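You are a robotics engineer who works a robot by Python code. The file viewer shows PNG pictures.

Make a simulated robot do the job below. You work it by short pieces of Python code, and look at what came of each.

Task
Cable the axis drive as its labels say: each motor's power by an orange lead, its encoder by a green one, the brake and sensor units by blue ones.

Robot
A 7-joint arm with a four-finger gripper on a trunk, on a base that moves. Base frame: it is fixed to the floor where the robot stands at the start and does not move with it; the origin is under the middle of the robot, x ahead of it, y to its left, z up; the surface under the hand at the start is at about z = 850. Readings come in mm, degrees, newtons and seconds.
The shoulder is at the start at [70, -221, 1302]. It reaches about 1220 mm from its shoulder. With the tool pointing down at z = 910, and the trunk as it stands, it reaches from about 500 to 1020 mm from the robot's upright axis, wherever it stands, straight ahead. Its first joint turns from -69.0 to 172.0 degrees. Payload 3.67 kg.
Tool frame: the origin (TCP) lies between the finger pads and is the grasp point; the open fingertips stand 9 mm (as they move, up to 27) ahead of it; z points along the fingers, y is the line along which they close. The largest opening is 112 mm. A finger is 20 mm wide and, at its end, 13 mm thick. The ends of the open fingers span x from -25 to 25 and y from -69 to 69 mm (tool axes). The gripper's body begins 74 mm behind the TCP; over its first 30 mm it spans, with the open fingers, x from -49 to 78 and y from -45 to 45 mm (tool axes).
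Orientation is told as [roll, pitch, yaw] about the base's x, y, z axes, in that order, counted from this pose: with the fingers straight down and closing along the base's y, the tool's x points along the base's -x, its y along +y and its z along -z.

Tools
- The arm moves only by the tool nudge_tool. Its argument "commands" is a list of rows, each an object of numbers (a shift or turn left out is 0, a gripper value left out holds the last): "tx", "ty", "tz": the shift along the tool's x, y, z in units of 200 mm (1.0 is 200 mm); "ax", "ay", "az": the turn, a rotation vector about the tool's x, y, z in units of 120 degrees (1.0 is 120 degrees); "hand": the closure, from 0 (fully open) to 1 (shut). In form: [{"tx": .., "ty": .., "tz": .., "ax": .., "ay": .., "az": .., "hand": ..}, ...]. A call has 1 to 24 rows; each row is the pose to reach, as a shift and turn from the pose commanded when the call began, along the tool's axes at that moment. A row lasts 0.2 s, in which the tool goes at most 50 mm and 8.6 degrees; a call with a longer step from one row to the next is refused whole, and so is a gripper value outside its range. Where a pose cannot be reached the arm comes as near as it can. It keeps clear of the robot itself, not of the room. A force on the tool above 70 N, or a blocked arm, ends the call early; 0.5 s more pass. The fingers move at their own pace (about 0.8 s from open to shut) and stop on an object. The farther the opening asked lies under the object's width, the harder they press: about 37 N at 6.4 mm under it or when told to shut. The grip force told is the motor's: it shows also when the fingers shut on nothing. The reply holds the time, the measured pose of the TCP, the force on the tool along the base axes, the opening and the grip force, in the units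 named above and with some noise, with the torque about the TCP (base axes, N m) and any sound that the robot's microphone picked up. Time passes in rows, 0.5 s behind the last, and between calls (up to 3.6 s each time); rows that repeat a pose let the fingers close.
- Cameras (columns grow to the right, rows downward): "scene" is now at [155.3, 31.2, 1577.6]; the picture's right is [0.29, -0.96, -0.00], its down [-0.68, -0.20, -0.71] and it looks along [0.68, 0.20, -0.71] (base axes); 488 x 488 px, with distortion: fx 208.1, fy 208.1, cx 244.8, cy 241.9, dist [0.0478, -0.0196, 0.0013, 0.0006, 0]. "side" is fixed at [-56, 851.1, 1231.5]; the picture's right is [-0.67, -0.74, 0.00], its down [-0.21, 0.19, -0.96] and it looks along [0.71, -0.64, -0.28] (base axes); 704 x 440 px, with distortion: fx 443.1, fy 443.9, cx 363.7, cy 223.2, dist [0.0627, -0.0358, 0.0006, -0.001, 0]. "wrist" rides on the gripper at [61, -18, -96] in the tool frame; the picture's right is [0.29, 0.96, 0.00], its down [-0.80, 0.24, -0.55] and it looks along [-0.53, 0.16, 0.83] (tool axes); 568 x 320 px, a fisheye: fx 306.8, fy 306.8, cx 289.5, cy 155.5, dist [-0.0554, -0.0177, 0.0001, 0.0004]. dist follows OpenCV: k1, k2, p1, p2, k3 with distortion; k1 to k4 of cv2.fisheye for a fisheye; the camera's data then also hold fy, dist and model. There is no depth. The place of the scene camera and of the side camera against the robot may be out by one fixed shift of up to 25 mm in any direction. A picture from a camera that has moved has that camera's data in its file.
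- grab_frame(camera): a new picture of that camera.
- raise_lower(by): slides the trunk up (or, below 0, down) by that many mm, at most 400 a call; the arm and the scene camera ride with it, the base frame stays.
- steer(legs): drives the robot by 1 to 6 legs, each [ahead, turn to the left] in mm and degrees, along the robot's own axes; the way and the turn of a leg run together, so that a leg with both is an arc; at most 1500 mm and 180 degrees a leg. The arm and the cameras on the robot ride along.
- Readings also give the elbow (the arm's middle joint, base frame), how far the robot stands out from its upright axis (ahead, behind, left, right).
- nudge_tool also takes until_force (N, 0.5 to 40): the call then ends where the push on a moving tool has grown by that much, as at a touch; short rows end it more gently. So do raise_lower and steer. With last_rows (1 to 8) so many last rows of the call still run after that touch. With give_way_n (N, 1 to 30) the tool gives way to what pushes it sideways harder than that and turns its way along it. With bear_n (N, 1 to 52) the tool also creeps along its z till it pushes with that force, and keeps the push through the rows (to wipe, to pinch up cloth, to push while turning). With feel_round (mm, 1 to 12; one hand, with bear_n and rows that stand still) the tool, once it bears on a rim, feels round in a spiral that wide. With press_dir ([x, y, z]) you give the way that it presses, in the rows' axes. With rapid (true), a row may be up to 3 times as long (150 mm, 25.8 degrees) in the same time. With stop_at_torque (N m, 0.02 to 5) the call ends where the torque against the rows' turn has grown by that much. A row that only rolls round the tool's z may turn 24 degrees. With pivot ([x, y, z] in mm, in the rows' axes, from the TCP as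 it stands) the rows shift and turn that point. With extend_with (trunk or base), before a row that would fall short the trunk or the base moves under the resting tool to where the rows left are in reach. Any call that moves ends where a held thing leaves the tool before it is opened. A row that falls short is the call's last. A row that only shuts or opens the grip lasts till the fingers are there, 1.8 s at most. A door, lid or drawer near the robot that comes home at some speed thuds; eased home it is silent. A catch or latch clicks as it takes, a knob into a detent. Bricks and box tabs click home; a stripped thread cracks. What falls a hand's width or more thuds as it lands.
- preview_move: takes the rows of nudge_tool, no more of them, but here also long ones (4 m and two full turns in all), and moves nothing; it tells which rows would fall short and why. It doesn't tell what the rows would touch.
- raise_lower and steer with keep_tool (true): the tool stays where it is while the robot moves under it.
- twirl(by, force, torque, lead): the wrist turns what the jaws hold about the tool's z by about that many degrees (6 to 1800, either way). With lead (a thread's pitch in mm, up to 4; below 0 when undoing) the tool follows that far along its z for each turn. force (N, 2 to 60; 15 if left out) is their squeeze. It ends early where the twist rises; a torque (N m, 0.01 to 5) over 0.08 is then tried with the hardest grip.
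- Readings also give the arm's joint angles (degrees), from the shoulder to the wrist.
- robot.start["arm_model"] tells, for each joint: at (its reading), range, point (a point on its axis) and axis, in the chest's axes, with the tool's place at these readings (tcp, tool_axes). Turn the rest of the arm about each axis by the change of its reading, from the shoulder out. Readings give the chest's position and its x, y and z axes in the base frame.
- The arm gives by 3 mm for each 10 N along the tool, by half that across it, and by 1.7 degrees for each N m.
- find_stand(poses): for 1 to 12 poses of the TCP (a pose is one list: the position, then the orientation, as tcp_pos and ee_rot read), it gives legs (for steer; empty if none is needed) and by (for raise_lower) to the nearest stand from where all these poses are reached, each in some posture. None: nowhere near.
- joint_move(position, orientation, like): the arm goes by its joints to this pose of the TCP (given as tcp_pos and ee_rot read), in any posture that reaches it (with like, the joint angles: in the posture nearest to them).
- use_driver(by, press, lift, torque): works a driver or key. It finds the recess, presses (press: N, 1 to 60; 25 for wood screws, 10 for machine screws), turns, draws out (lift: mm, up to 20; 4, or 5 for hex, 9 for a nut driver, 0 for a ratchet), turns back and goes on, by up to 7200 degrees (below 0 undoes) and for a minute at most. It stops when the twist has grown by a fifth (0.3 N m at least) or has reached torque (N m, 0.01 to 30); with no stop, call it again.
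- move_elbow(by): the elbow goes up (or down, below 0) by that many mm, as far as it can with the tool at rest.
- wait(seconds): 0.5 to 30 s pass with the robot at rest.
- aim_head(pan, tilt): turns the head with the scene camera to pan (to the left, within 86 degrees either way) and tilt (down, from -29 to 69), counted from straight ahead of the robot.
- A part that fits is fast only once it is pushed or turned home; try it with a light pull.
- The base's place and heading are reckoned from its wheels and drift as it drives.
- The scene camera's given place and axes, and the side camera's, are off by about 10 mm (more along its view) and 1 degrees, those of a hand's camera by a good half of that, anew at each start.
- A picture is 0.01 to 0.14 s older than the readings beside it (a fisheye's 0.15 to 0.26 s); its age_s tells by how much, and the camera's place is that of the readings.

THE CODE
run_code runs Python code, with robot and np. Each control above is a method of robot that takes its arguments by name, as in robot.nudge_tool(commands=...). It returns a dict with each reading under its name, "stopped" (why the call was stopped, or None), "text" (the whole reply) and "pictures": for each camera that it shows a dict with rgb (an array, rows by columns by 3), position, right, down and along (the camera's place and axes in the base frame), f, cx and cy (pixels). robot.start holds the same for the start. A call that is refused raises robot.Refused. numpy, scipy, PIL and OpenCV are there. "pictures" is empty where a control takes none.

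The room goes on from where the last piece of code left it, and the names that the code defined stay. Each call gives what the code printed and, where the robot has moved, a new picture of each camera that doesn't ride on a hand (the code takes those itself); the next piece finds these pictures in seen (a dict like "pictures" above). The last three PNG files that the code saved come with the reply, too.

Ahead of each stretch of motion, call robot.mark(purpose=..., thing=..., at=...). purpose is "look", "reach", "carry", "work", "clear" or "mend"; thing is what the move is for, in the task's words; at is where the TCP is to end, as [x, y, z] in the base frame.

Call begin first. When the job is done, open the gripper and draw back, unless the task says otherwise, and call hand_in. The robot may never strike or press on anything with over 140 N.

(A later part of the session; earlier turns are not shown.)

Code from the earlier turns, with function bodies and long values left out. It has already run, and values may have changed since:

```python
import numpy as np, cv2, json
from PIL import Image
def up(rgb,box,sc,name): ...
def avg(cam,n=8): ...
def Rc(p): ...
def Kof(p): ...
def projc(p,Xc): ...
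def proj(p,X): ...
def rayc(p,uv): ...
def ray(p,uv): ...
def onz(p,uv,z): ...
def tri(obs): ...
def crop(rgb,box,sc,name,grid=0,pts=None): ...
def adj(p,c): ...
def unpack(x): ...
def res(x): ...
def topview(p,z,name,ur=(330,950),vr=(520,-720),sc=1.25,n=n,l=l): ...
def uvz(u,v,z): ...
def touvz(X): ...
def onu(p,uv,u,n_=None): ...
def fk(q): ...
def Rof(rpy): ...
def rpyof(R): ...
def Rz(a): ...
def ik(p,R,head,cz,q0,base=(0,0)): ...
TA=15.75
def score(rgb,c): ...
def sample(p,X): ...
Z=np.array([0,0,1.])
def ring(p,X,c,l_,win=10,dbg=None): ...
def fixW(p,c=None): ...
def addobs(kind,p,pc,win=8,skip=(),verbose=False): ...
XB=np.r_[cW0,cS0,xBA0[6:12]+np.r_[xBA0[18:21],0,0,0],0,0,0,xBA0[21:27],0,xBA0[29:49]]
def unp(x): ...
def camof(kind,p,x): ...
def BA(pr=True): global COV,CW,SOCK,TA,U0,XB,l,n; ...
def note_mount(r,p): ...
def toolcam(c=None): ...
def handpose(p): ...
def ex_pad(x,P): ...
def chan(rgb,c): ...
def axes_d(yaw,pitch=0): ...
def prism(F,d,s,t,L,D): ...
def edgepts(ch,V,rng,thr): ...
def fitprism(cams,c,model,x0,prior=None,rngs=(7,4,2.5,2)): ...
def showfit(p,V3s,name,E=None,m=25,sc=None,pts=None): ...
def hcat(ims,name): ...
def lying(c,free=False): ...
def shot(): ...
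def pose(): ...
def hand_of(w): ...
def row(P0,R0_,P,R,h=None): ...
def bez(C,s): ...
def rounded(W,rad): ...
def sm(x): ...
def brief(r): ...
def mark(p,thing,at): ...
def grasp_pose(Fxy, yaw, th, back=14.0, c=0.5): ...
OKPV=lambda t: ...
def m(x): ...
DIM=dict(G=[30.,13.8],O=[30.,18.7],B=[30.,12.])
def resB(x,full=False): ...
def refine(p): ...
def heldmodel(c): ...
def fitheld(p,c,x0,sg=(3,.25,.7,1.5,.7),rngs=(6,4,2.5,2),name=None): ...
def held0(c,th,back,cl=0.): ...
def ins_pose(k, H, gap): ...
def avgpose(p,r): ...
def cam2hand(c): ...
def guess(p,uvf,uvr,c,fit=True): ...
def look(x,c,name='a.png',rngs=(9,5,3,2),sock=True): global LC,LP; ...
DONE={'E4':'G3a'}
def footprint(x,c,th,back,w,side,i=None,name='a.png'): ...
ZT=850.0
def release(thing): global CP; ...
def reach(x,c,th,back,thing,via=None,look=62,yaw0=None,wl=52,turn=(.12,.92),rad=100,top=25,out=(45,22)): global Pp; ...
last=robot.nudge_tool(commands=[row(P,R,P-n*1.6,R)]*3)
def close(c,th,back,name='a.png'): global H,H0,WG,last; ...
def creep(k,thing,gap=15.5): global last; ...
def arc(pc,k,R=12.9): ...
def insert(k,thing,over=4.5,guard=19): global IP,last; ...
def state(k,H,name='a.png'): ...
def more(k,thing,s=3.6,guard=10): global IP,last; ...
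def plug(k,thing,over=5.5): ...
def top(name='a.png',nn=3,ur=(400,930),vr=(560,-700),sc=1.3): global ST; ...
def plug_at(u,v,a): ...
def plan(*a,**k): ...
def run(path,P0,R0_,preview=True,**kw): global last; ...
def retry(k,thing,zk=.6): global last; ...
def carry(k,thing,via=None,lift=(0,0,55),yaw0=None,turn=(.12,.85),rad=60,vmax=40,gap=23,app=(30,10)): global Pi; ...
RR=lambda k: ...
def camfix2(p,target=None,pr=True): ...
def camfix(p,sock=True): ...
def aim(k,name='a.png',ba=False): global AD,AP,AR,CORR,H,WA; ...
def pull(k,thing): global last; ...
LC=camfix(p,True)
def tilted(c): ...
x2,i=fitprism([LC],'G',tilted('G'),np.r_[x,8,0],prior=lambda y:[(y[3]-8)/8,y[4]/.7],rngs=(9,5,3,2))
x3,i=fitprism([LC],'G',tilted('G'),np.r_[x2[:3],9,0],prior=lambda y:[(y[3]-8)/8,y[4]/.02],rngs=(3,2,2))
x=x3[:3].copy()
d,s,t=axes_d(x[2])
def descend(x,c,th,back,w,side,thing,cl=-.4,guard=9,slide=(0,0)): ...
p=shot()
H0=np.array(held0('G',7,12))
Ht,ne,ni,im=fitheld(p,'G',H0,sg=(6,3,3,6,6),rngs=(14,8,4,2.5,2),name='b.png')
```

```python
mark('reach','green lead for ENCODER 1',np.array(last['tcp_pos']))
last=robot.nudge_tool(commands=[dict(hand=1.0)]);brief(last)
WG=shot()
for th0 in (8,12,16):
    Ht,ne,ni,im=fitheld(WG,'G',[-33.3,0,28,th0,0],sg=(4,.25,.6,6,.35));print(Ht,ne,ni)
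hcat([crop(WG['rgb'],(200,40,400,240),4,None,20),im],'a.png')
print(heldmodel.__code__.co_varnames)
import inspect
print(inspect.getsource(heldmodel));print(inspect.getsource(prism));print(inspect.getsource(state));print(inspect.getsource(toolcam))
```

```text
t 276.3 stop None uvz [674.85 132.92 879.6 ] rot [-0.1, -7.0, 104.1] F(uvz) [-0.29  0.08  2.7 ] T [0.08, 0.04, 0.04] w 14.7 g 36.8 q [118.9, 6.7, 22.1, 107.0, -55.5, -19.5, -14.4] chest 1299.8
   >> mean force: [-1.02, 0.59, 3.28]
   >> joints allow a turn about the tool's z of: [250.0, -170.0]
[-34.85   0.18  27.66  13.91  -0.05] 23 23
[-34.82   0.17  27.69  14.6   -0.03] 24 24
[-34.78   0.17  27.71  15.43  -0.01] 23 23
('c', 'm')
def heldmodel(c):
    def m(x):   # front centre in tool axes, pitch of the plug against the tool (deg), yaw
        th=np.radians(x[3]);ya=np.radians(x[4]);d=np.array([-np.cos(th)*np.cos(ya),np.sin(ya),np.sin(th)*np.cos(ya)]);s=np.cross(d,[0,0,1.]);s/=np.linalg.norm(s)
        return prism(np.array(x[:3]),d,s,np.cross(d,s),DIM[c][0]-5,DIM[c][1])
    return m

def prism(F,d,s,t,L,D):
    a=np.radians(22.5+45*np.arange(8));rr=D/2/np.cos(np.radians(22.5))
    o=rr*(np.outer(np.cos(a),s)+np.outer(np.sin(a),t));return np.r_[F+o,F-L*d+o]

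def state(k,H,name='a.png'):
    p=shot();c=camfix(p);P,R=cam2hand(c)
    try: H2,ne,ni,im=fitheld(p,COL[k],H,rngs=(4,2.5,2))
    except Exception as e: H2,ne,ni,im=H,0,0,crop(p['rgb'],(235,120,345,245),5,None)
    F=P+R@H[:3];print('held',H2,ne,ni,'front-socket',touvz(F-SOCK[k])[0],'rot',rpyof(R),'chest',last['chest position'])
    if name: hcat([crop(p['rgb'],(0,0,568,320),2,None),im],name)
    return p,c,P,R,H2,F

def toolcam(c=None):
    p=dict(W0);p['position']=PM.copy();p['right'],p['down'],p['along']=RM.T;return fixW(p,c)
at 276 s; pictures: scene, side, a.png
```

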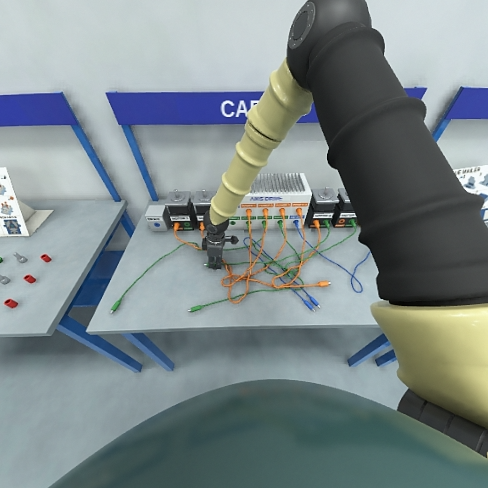

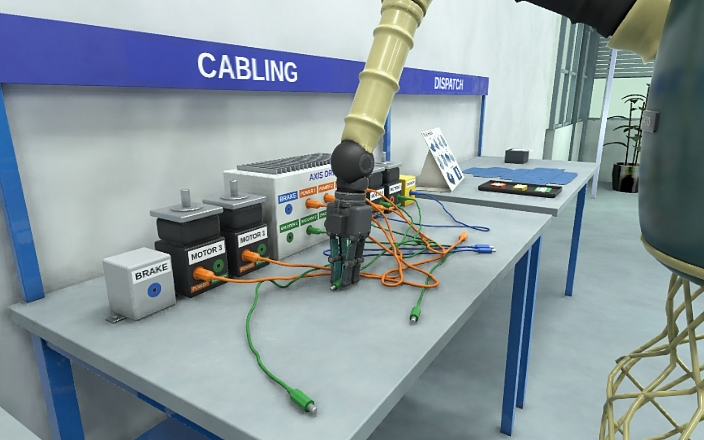

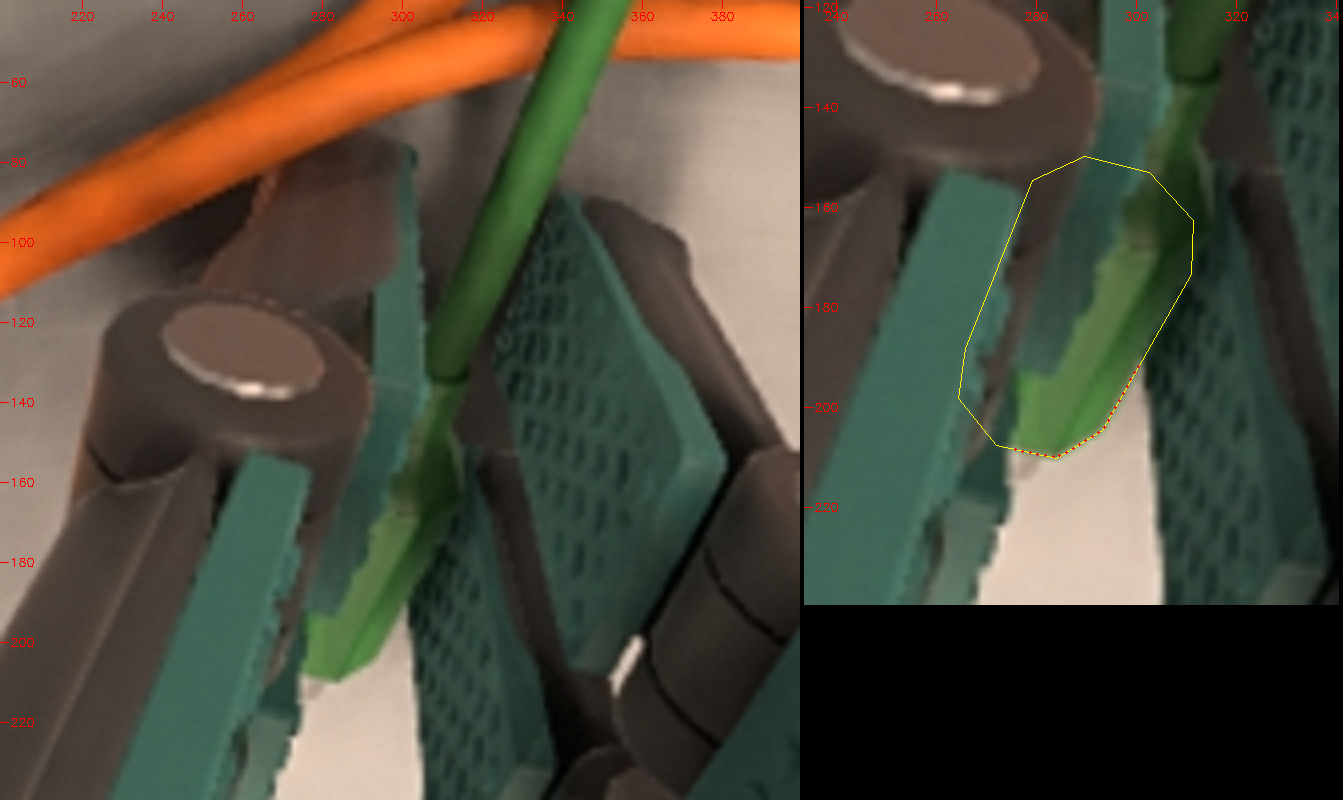

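```python
a=crop(LC['rgb'],(290,55,330,100),14,None,5);b=crop(WG['rgb'],(290,115,330,160),14,None,5)
hcat([a,b],'a.png')
d,s,t=axes_d(x3[2]);al=np.radians(x3[3]);d2=d*np.cos(al)-Z*np.sin(al);t2=Z*np.cos(al)+d*np.sin(al)
F=np.array([x3[0],x3[1],ZT+7*np.cos(al)])
for L in (36,38,40,42):print(L,proj(LC,np.array([F-L*d2+3.6*t2])))
tc=toolcam()
for th in (7,10,12,14,16,18):
    t_=np.radians(th);dd=np.array([-np.cos(t_),0,np.sin(t_)]);up=np.array([-np.sin(t_),0,-np.cos(t_)])
    Hh,ne,ni,im=fitheld(WG,'G',[-34.8,0,27.8,th,0],sg=(4,.25,.6,.05,.35))
    print(th,Hh,[proj(tc,np.array([Hh[:3]-L*dd+3.6*up]))[0].round(1) for L in (36,38,40)])
```

```text
36 [[305.45  87.25]]
38 [[306.84  84.71]]
40 [[308.26  82.14]]
42 [[309.69  79.54]]
7 [-35.18   0.22  27.37   7.    -0.16] [array([303. , 145.3]), array([304.6, 141.5]), array([306.3, 137.5])]
10 [-34.96   0.2   27.43  10.    -0.13] [array([303. , 148.3]), array([304.6, 144.6]), array([306.3, 140.7])]
12 [-34.85   0.18  27.49  12.    -0.09] [array([302.8, 150.4]), array([304.5, 146.8]), array([306.1, 143.1])]
14 [-34.74   0.15  27.55  14.    -0.04] [array([302.6, 152.6]), array([304.3, 149.2]), array([306. , 145.6])]
16 [-34.64   0.13  27.6   16.     0.01] [array([302.4, 155. ]), array([304.1, 151.7]), array([305.8, 148.3])]
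18 [-34.55   0.11  27.66  18.     0.07] [array([302.1, 157.5]), array([303.8, 154.3]), array([305.5, 151.1])]
at 276 s; pictures: a.png
```

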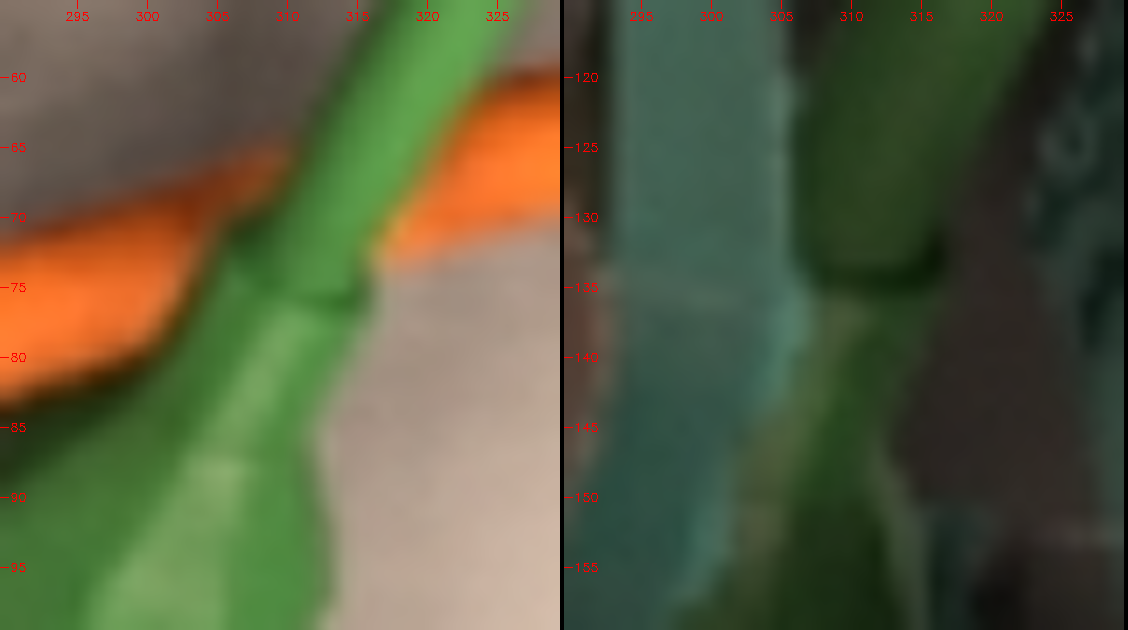

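```python
H0=np.array([-34.8,0,27.7,13.3,0]);H,ne,ni,im=fitheld(WG,'G',H0,sg=(3,.25,.6,.8,.35));print(H)
TH='green lead for ENCODER 1'
r=carry('E1',TH,lift=(6,-8,58),app=(42,10),turn=(.15,.8),rad=70)
aim('E1')
crop(avg('side',4)['rgb'],(260,170,380,270),9,'b.png',10)
```

```text
[-34.7    0.14  27.46  13.42  -0.05]
t 280.4 stop None uvz [820.98  63.13 914.8 ] rot [0.0, -13.5, 15.3] F(uvz) [ 0.52  0.37 -0.4 ] T [-0.04, 0.0, 0.03] w 14.7 g 37.0 q [123.1, -6.3, 2.4, 98.1, -17.2, -13.0, 39.0] chest 1300.2
   >> joints allow a turn about the tool's z of: [160.0, -250.0]
rings [('P1', 33), ('P2', 74), ('E1', 51)] corr [-0.21  0.18  1.1  -0.02 -0.03  0.03] off [-0.06  0.09]
held [-34.62   0.11  27.42  13.33  -0.02] change [ 0.08 -0.03 -0.04 -0.09  0.03] 15 15
to go (u,v,z) [22.69  1.51 -0.45] rot [ -0.12 -13.53  15.39] want [  0.   -13.33  15.6 ]
at 280 s; pictures: scene, side, a.png, b.png
```

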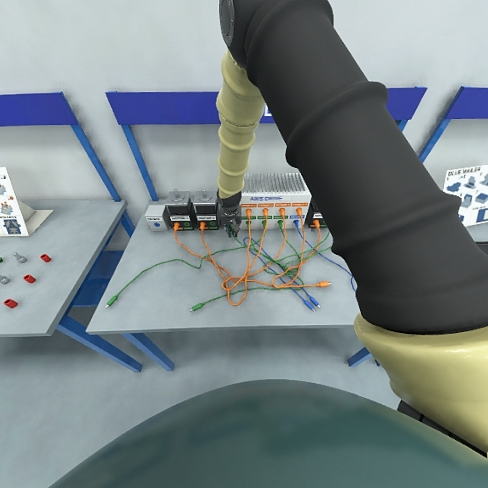

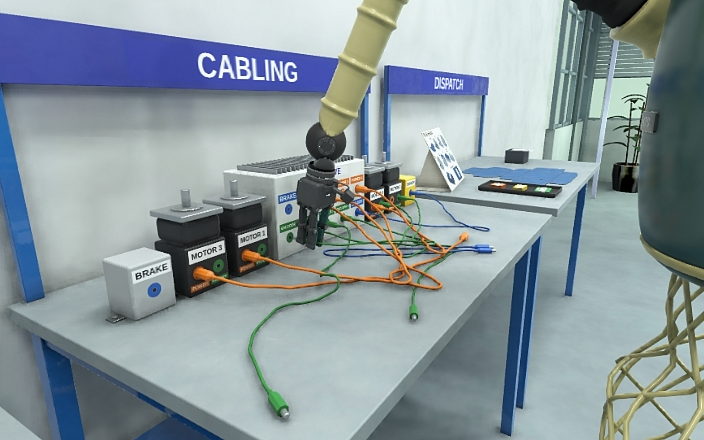

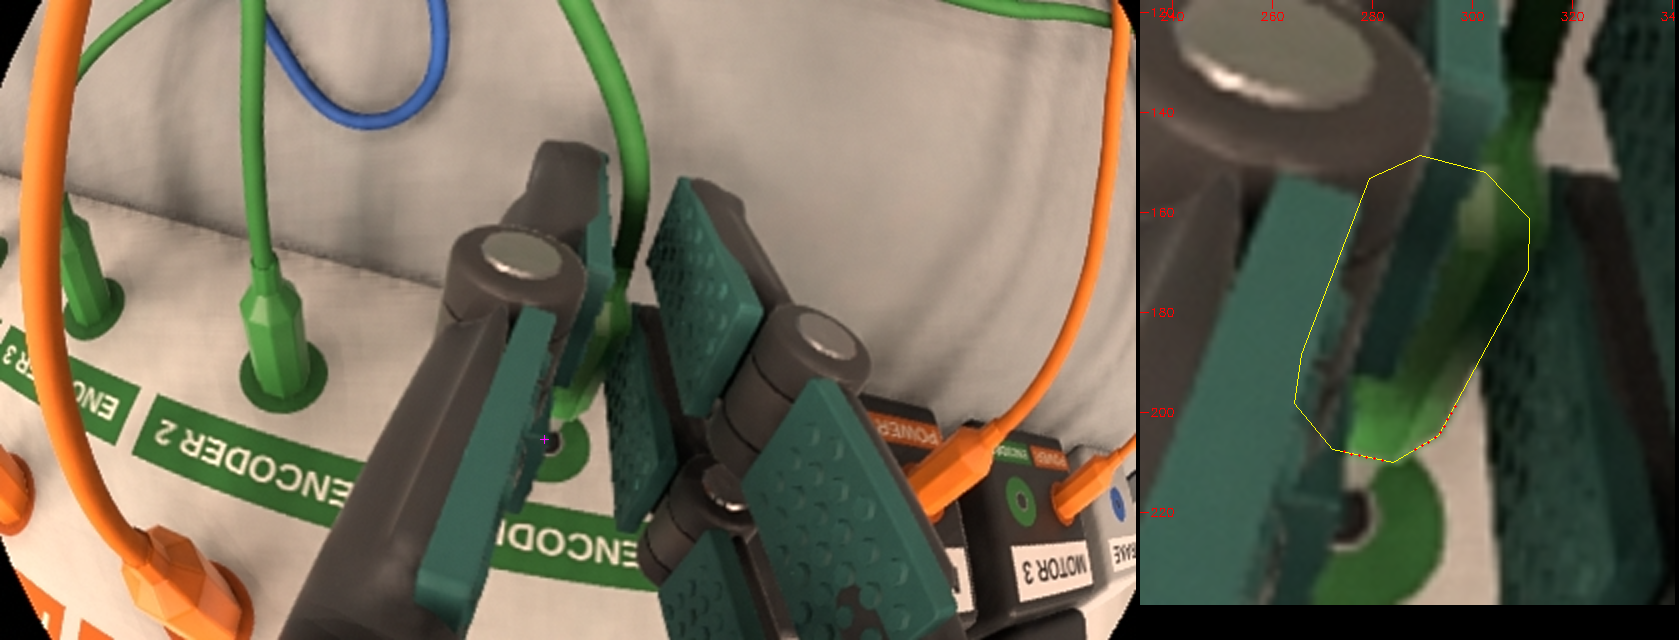

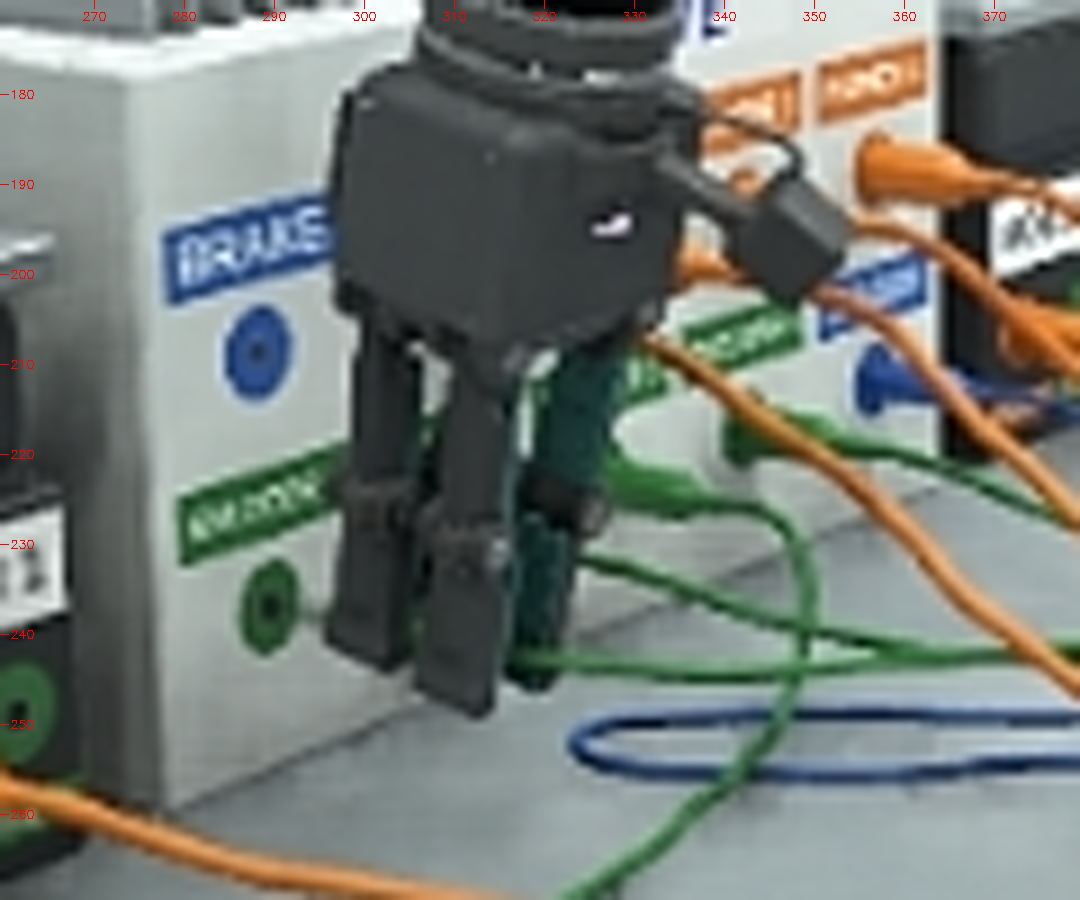

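```python
if plug('E1',TH): DONE['E1']='G4a'
_=top('b.png')
```

```text
t 283.3 stop None uvz [844.74  64.19 917.5 ] rot [-0.2, -13.0, 15.4] F(uvz) [-12.45  -1.1    0.8 ] T [-0.06, 0.18, 0.05] w 14.7 g 37.0 q [121.6, -4.9, 2.8, 94.1, -17.3, -16.1, 37.7] chest 1299.0
   >> joints allow a turn about the tool's z of: [160.0, -250.0]
   >> heard: snap
rings [] corr [0. 0. 0. 0. 0. 0.] off [0. 0.]
held [-34.73   0.15  27.33  13.46  -0.02] 16 16 front-socket [ 0.36 -0.2   1.  ] rot [ -0.19 -12.98  15.43] chest [-1.5, -1.8, 1299.0]
t 284.1 stop None uvz [844.42  64.18 917.  ] rot [-0.1, -13.5, 15.4] F(uvz) [ 7.21  0.9  -2.3 ] T [0.02, -0.02, 0.07] w 14.7 g 37.0 q [121.9, -5.3, 2.5, 94.8, -17.2, -15.0, 38.0] chest 1300.3
   >> mean force: [5.72, 2.63, -2.03]
   >> joints allow a turn about the tool's z of: [160.0, -250.0]
mean force uvz [ 6.22  1.   -2.03]
rings [('M3E', 128), ('E3', 35)] corr [-0.56  0.29 -0.34  0.01  0.01  0.02] off [0. 0.]
held [-34.8    0.13  27.4   13.27  -0.03] 15 15 front-socket [-0.37  0.07  0.5 ] rot [ -0.03 -13.51  15.4 ] chest [2.0, 0.4, 1300.3]
HOME
at 284 s; pictures: scene, side, a.png, b.png
```

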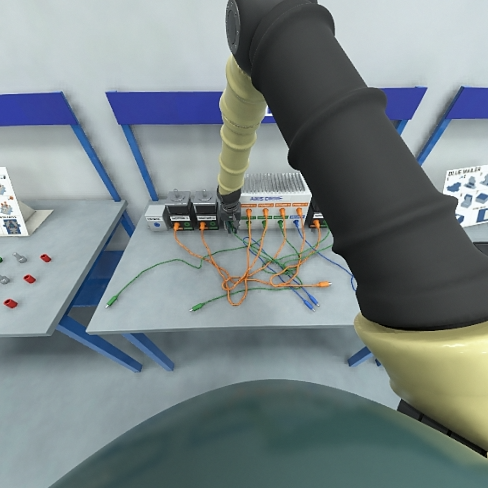

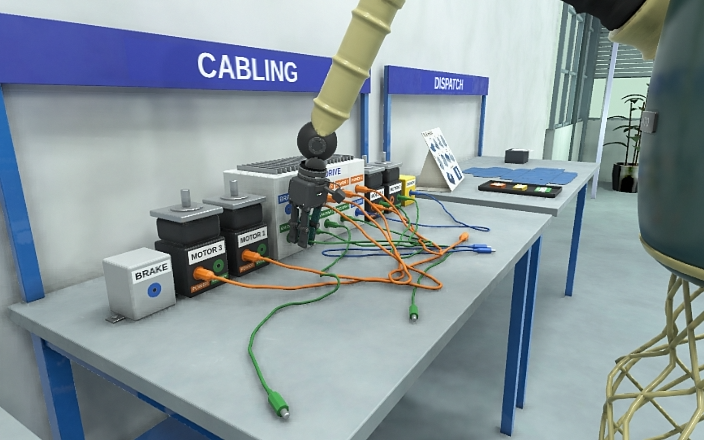

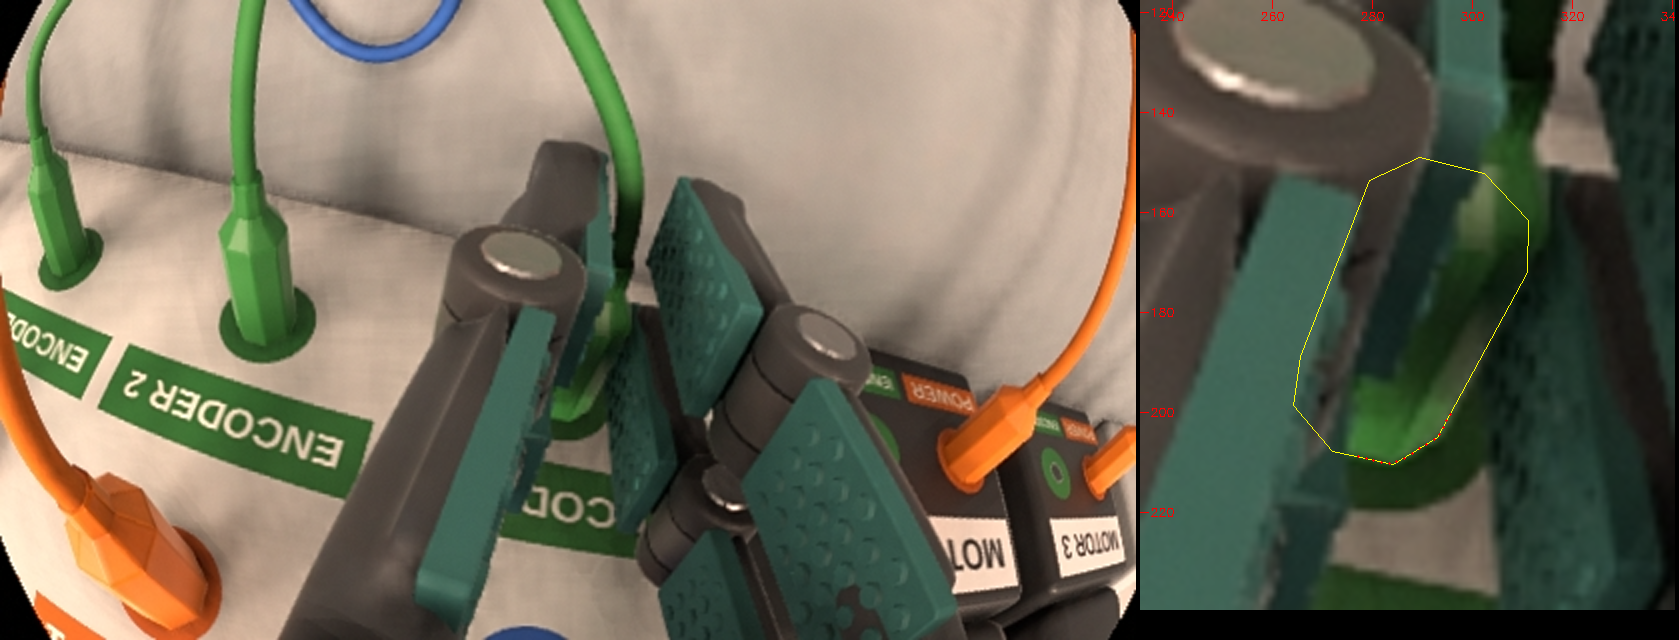

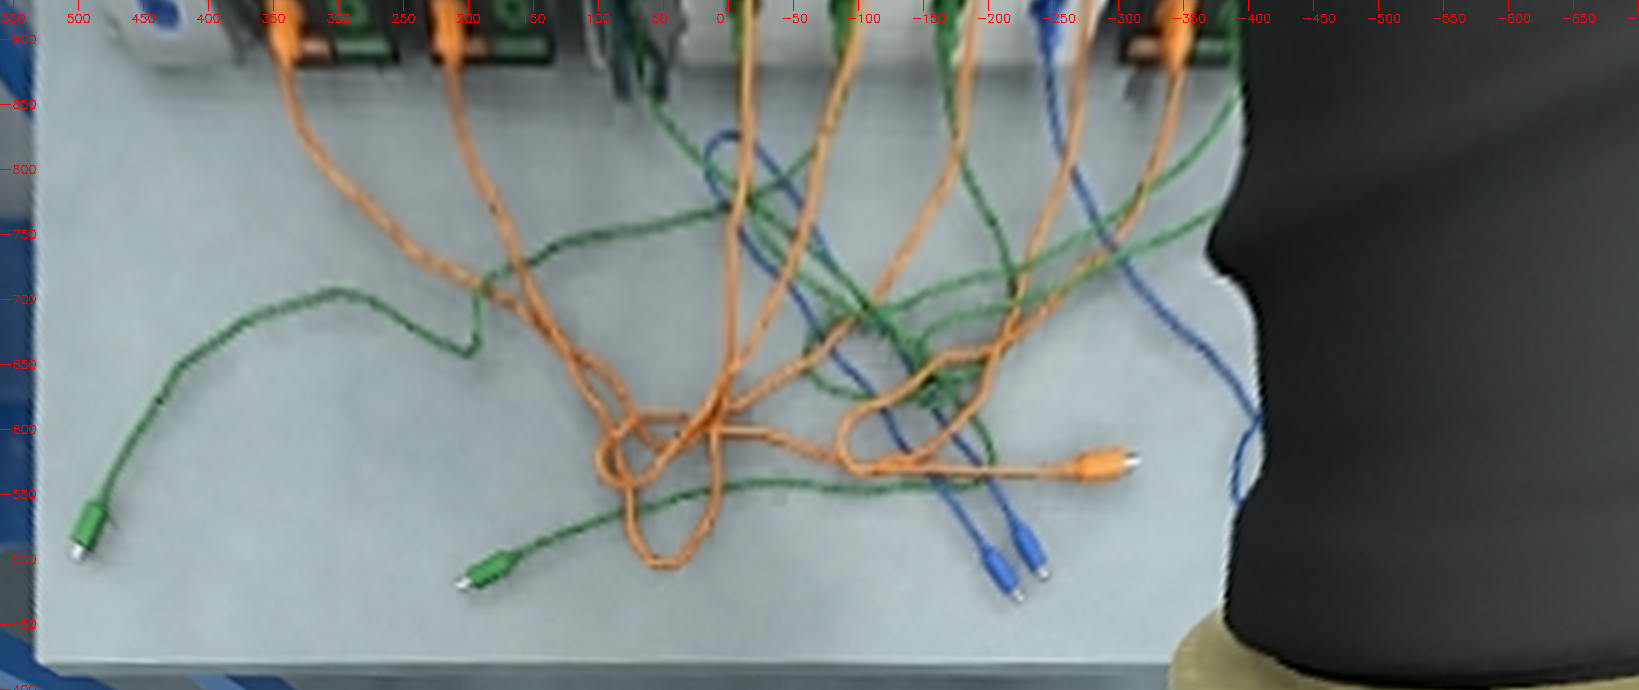

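```python
x=plug_at(484,198,119)
Dc=adj(avg('side',3),XB[12:18])
xs,i=fitprism([ST],'G',lying('G'),x,rngs=(3,2,2));print(touvz([xs[0],xs[1],0]),xs[2]-TA,i['n'],i['inl'])
r=release('green plug in ENCODER 1')
TH='green lead for MOTOR 1 ENCODER'
r=reach(x,'G',7,12,TH,via=[uvz(700,120,985)],out=(50,25),top=25)
x,i=look(x,'G',rngs=(14,9,5,3,2))
footprint(x,'G',7,12,23,0)
```

```text
[[484.33 197.96   0.  ]] 118.69681826430056 15 14
t 286.6 stop None uvz [835.01  64.31 940.7 ] rot [-0.1, -13.5, 15.5] F(uvz) [-0.8   0.12 -0.3 ] T [0.01, -0.01, -0.02] w 25.6 g 0.0 q [124.6, -5.2, 2.9, 96.8, -16.9, -15.8, 37.6] chest 1300.2
   >> joints allow a turn about the tool's z of: [140.0, -250.0]
t 290.8 stop None uvz [505.54 162.35 944.1 ] rot [0.1, -6.9, 134.2] F(uvz) [ 0.18 -0.47  0.5 ] T [0.02, 0.02, -0.01] w 52.1 g 0.2 q [129.0, -0.5, 28.3, 124.6, -63.7, -16.2, -21.4] chest 1300.3
   >> joints allow a turn about the tool's z of: [200.0, -160.0]
rings [] corr [0. 0. 0. 0. 0. 0.] off [0. 0.]
plug [486.98 195.93] 117.7 moved [ 3.43 -1.2  -1.26] 86 76
at 291 s; pictures: scene, side, a.png
```

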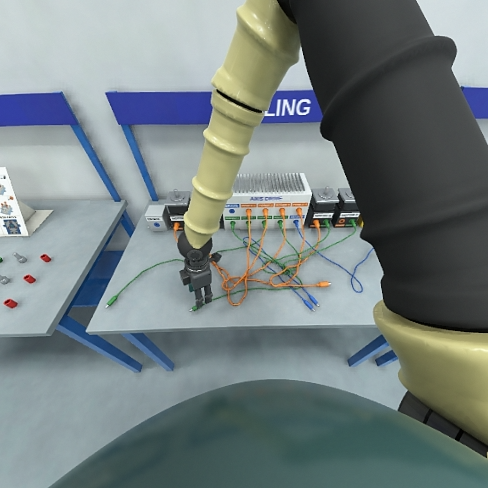

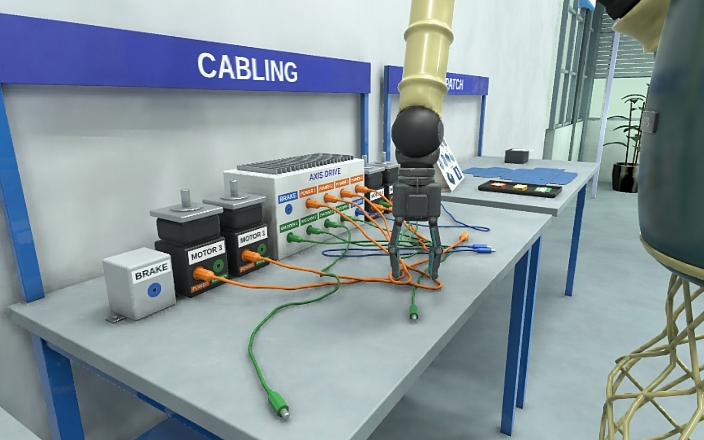

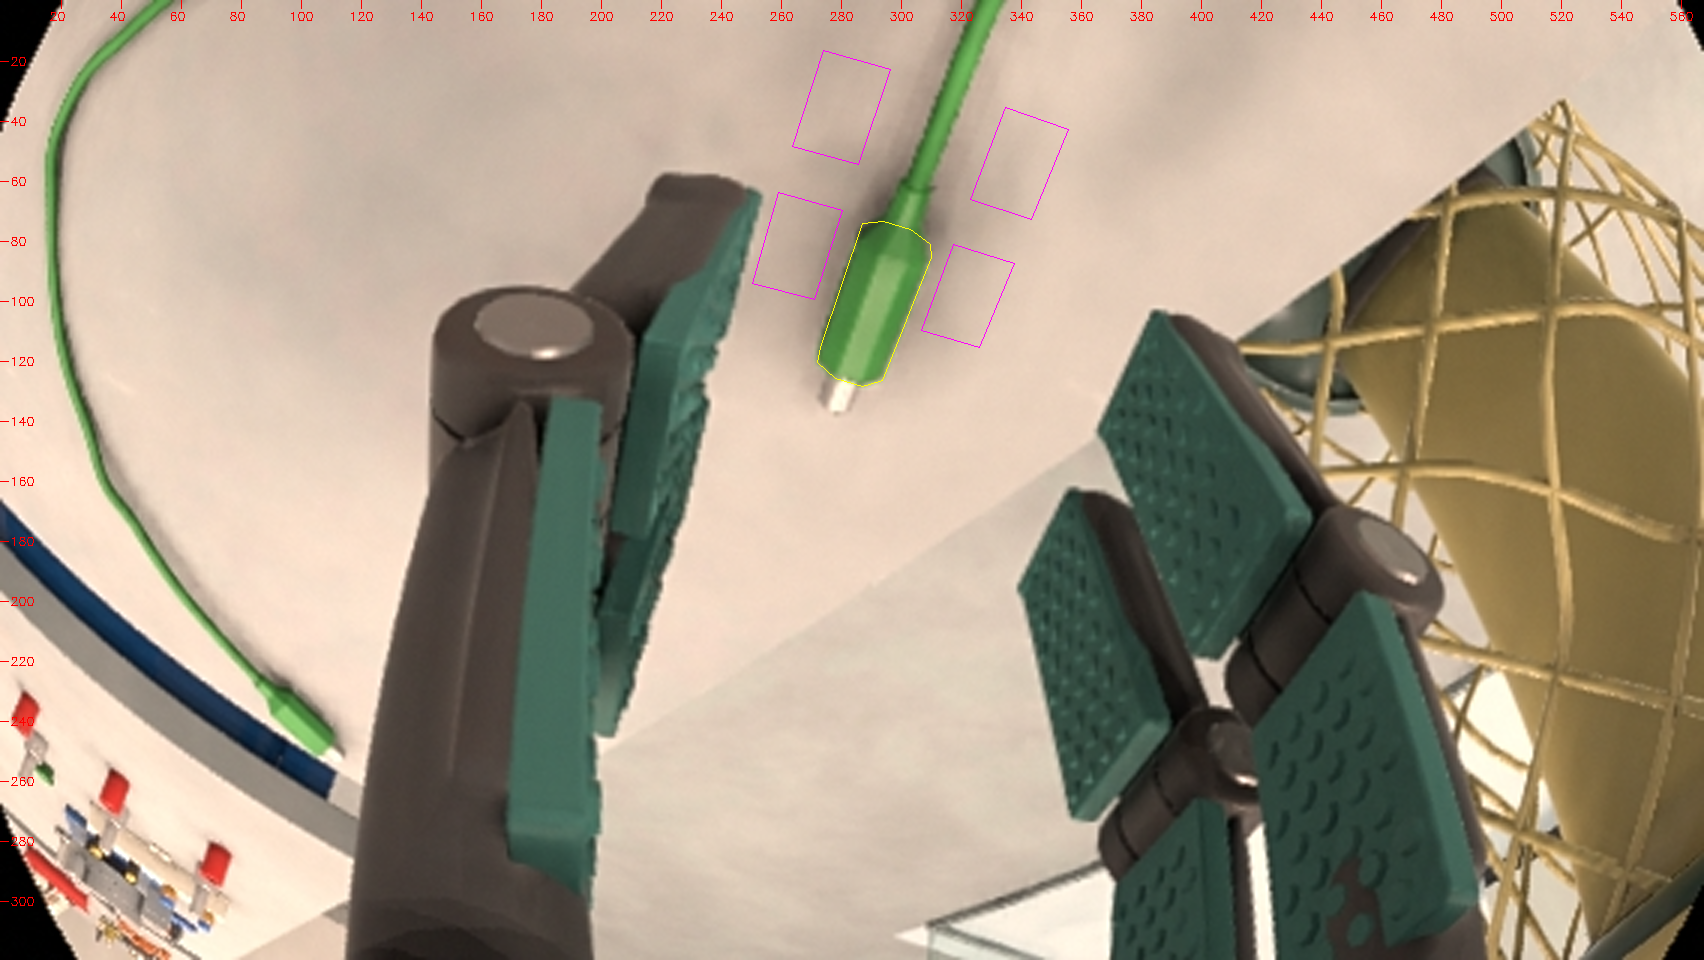

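```python
r=descend(x,'G',7,12,23,0,TH,cl=-.7)
if not r['stopped'] and close('G',7,12,'b.png'):
    r=carry('M1E',TH,lift=(14,0,62),via=[uvz(640,175,962)],app=(45,16),turn=(.1,.75),rad=90)
    aim('M1E')
    _=top('c.png')
```

```text
t 293.9 stop None uvz [505.4 162.6 879.3] rot [0.0, -7.0, 133.7] F(uvz) [-0.22 -0.04 -0.2 ] T [-0.02, 0.0, -0.04] w 22.3 g 0.0 q [124.8, -8.5, 21.8, 121.8, -65.9, -6.8, -17.3] chest 1300.3
   >> joints allow a turn about the tool's z of: [270.0, -170.0]
z err -0.2424981401009063
t 294.5 stop None uvz [505.66 162.42 879.1 ] rot [0.0, -7.0, 133.7] F(uvz) [ 0.32 -0.71 -0.3 ] T [0.02, 0.07, 0.0] w 15.3 g 36.9 q [124.7, -8.5, 21.8, 121.8, -65.9, -6.9, -17.4] chest 1300.3
   >> mean force: [0.16, 0.21, -0.27]
   >> joints allow a turn about the tool's z of: [270.0, -170.0]
held [-39.75  -0.16  28.08   7.2   -0.07] expected [-37.02   0.    27.96   7.     0.  ] 26 26
t 299.2 stop None uvz [818.94 156.4  917.4 ] rot [0.0, -7.6, 15.8] F(uvz) [-0.79 -1.34 -0.9 ] T [-0.01, 0.05, 0.02] w 14.8 g 36.8 q [120.2, -8.6, 8.5, 88.6, -15.3, -25.4, 40.5] chest 1300.4
   >> joints allow a turn about the tool's z of: [110.0, -250.0]
rings [('UB', 134), ('M1E', 55), ('DB', 109), ('E1', 31)] corr [-0.57  0.56  0.74 -0.01 -0.02 -0.  ] off [-0.22 -0.11]
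held [-39.45   0.08  27.79   6.99  -0.02] change [ 0.3   0.24 -0.29 -0.21  0.05] 15 15
to go (u,v,z) [22.54  0.49 -1.47] rot [-0.01 -7.62 15.8 ] want [ 0.   -6.99 15.6 ]
at 299 s; pictures: scene, side, b.png, a.png, c.png
```

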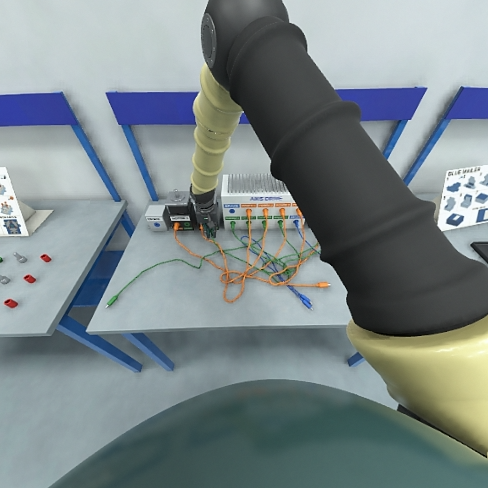

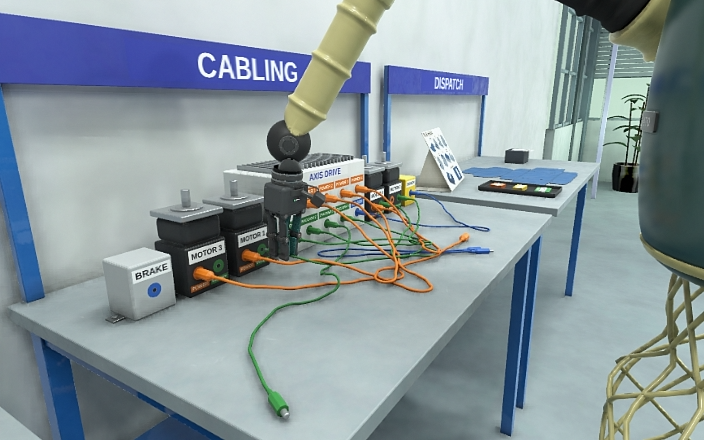

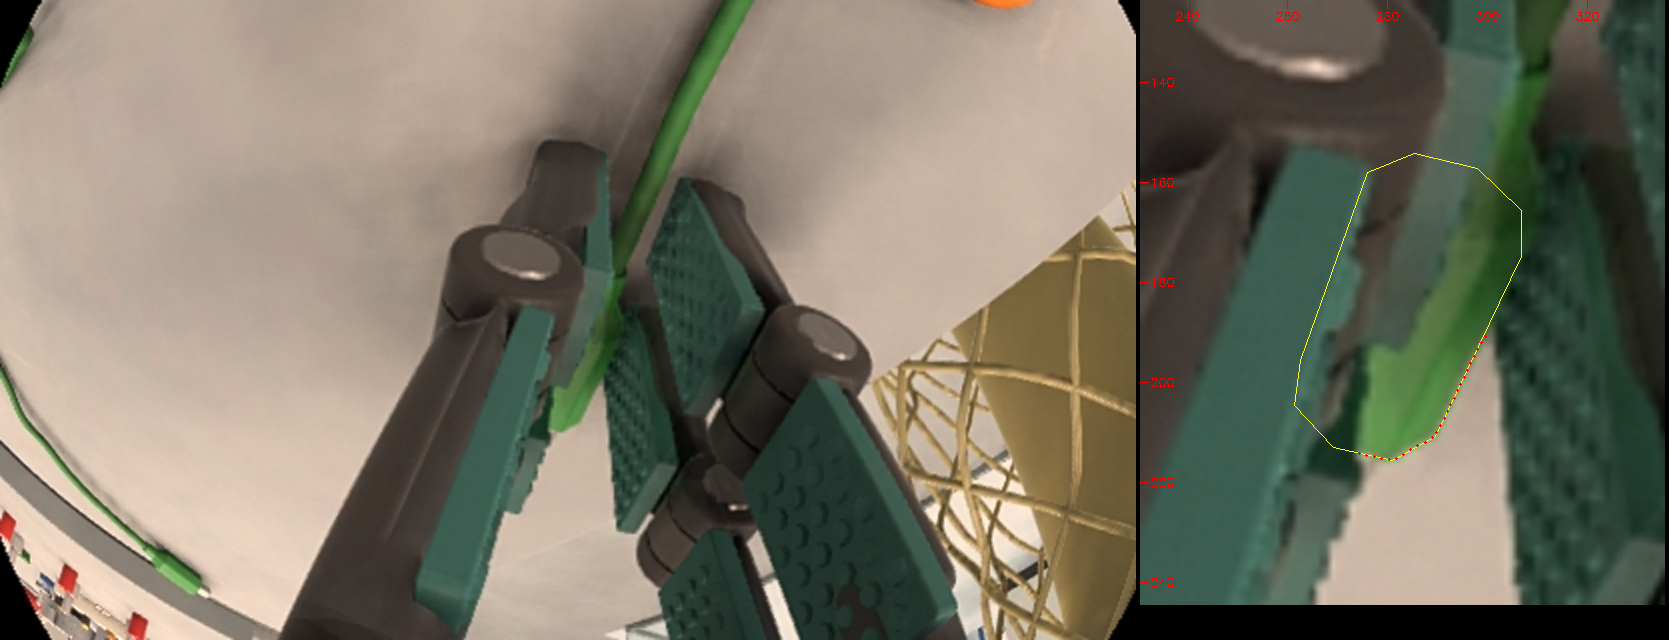

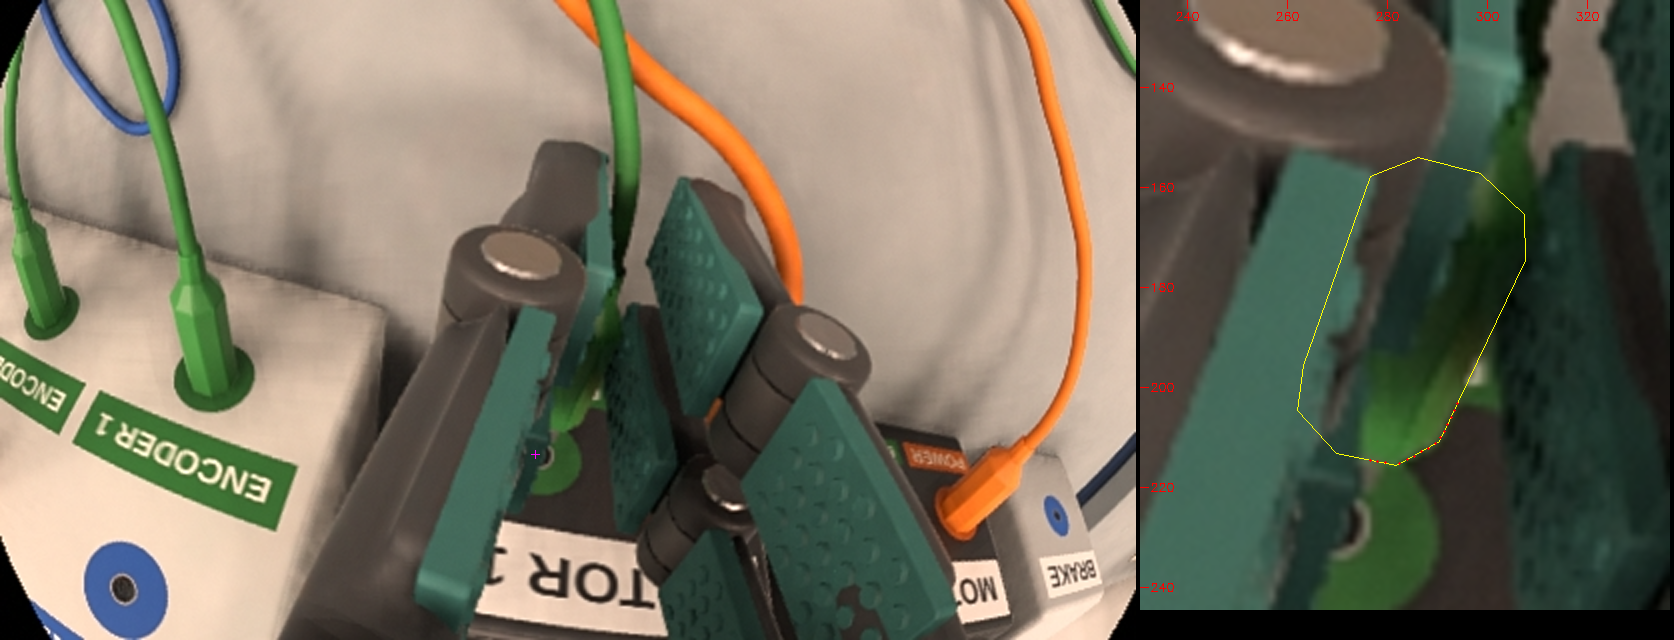

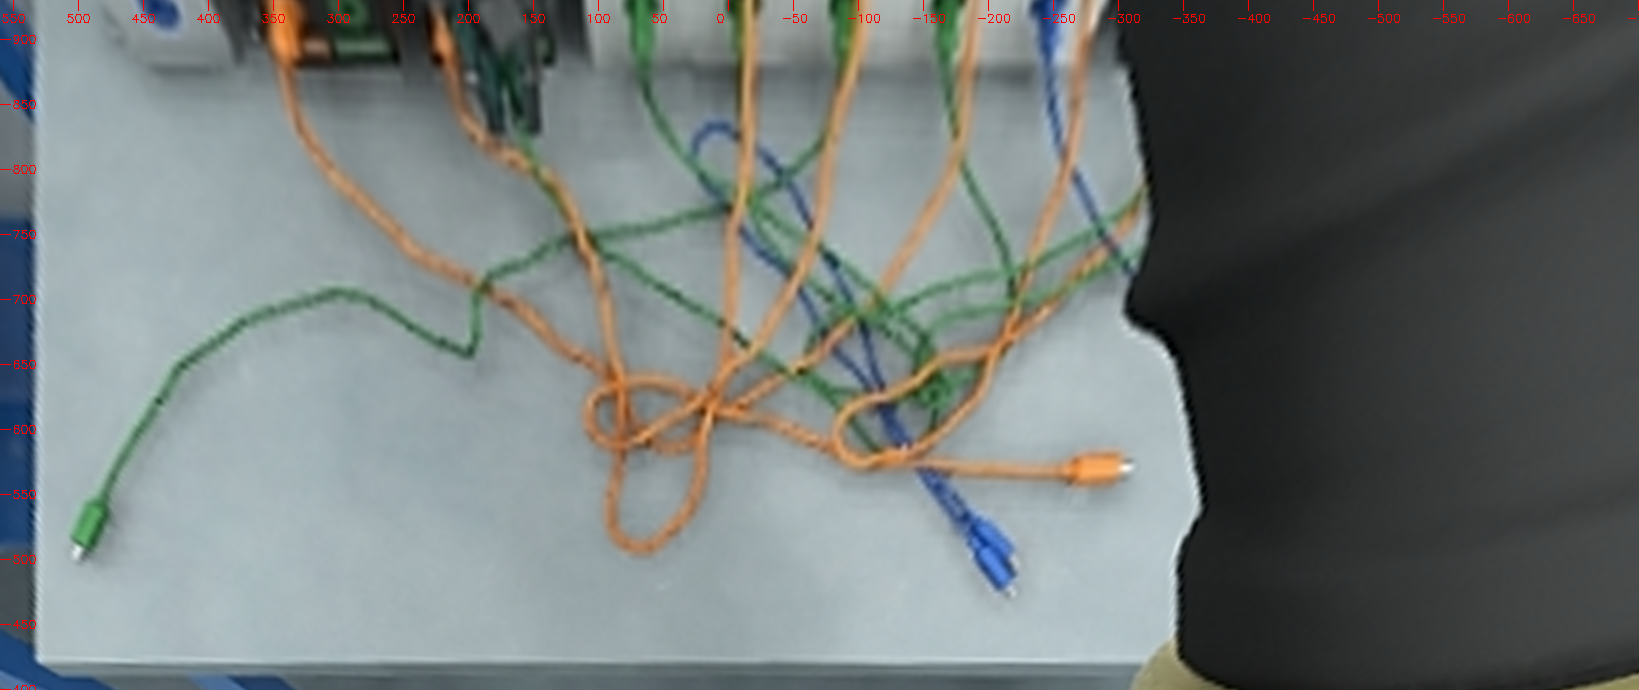

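```python
if plug('M1E',TH): DONE['M1E']='G4b'
_=top('b.png')
crop(avg('side',4)['rgb'],(330,200,510,320),8,'c.png',10)
```

```text
t 302.2 stop None uvz [840.31 158.96 917.1 ] rot [0.0, -7.0, 15.6] F(uvz) [-15.51  -1.28   2.9 ] T [-0.02, 0.19, 0.06] w 14.8 g 36.5 q [118.5, -7.4, 8.6, 84.5, -15.1, -28.4, 39.2] chest 1301.2
   >> joints allow a turn about the tool's z of: [170.0, -240.0]
   >> heard: snap
rings [('UB', 131), ('M3E', 96), ('DB', 144)] corr [-0.49  0.15  0.46  0.04  0.   -0.  ] off [0. 0.]
held [-39.39   0.07  27.81   7.26  -0.15] 18 18 front-socket [-1.2  -0.11  0.87] rot [ 0.04 -6.99 15.55] chest [-0.2, -1.0, 1301.2]
t 303.1 stop None uvz [840.12 159.01 916.6 ] rot [0.1, -7.7, 15.4] F(uvz) [2.28 0.72 0.9 ] T [0.03, -0.11, 0.06] w 14.8 g 36.6 q [118.9, -7.9, 8.3, 85.3, -15.1, -27.2, 39.6] chest 1300.4
   >> mean force: [3.19, 1.31, 0.89]
   >> joints allow a turn about the tool's z of: [170.0, -240.0]
mean force uvz [3.42 0.41 0.89]
rings [('UB', 126), ('M3E', 99), ('DB', 144)] corr [-0.55 -0.05  0.24  0.    0.01  0.03] off [0. 0.]
held [-39.3    0.07  27.81   7.44  -0.25] 18 18 front-socket [-0.72  0.01  0.82] rot [ 0.11 -7.71 15.43] chest [0.9, -1.1, 1300.4]
HOME
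at 303 s; pictures: scene, side, a.png, b.png, c.png
```

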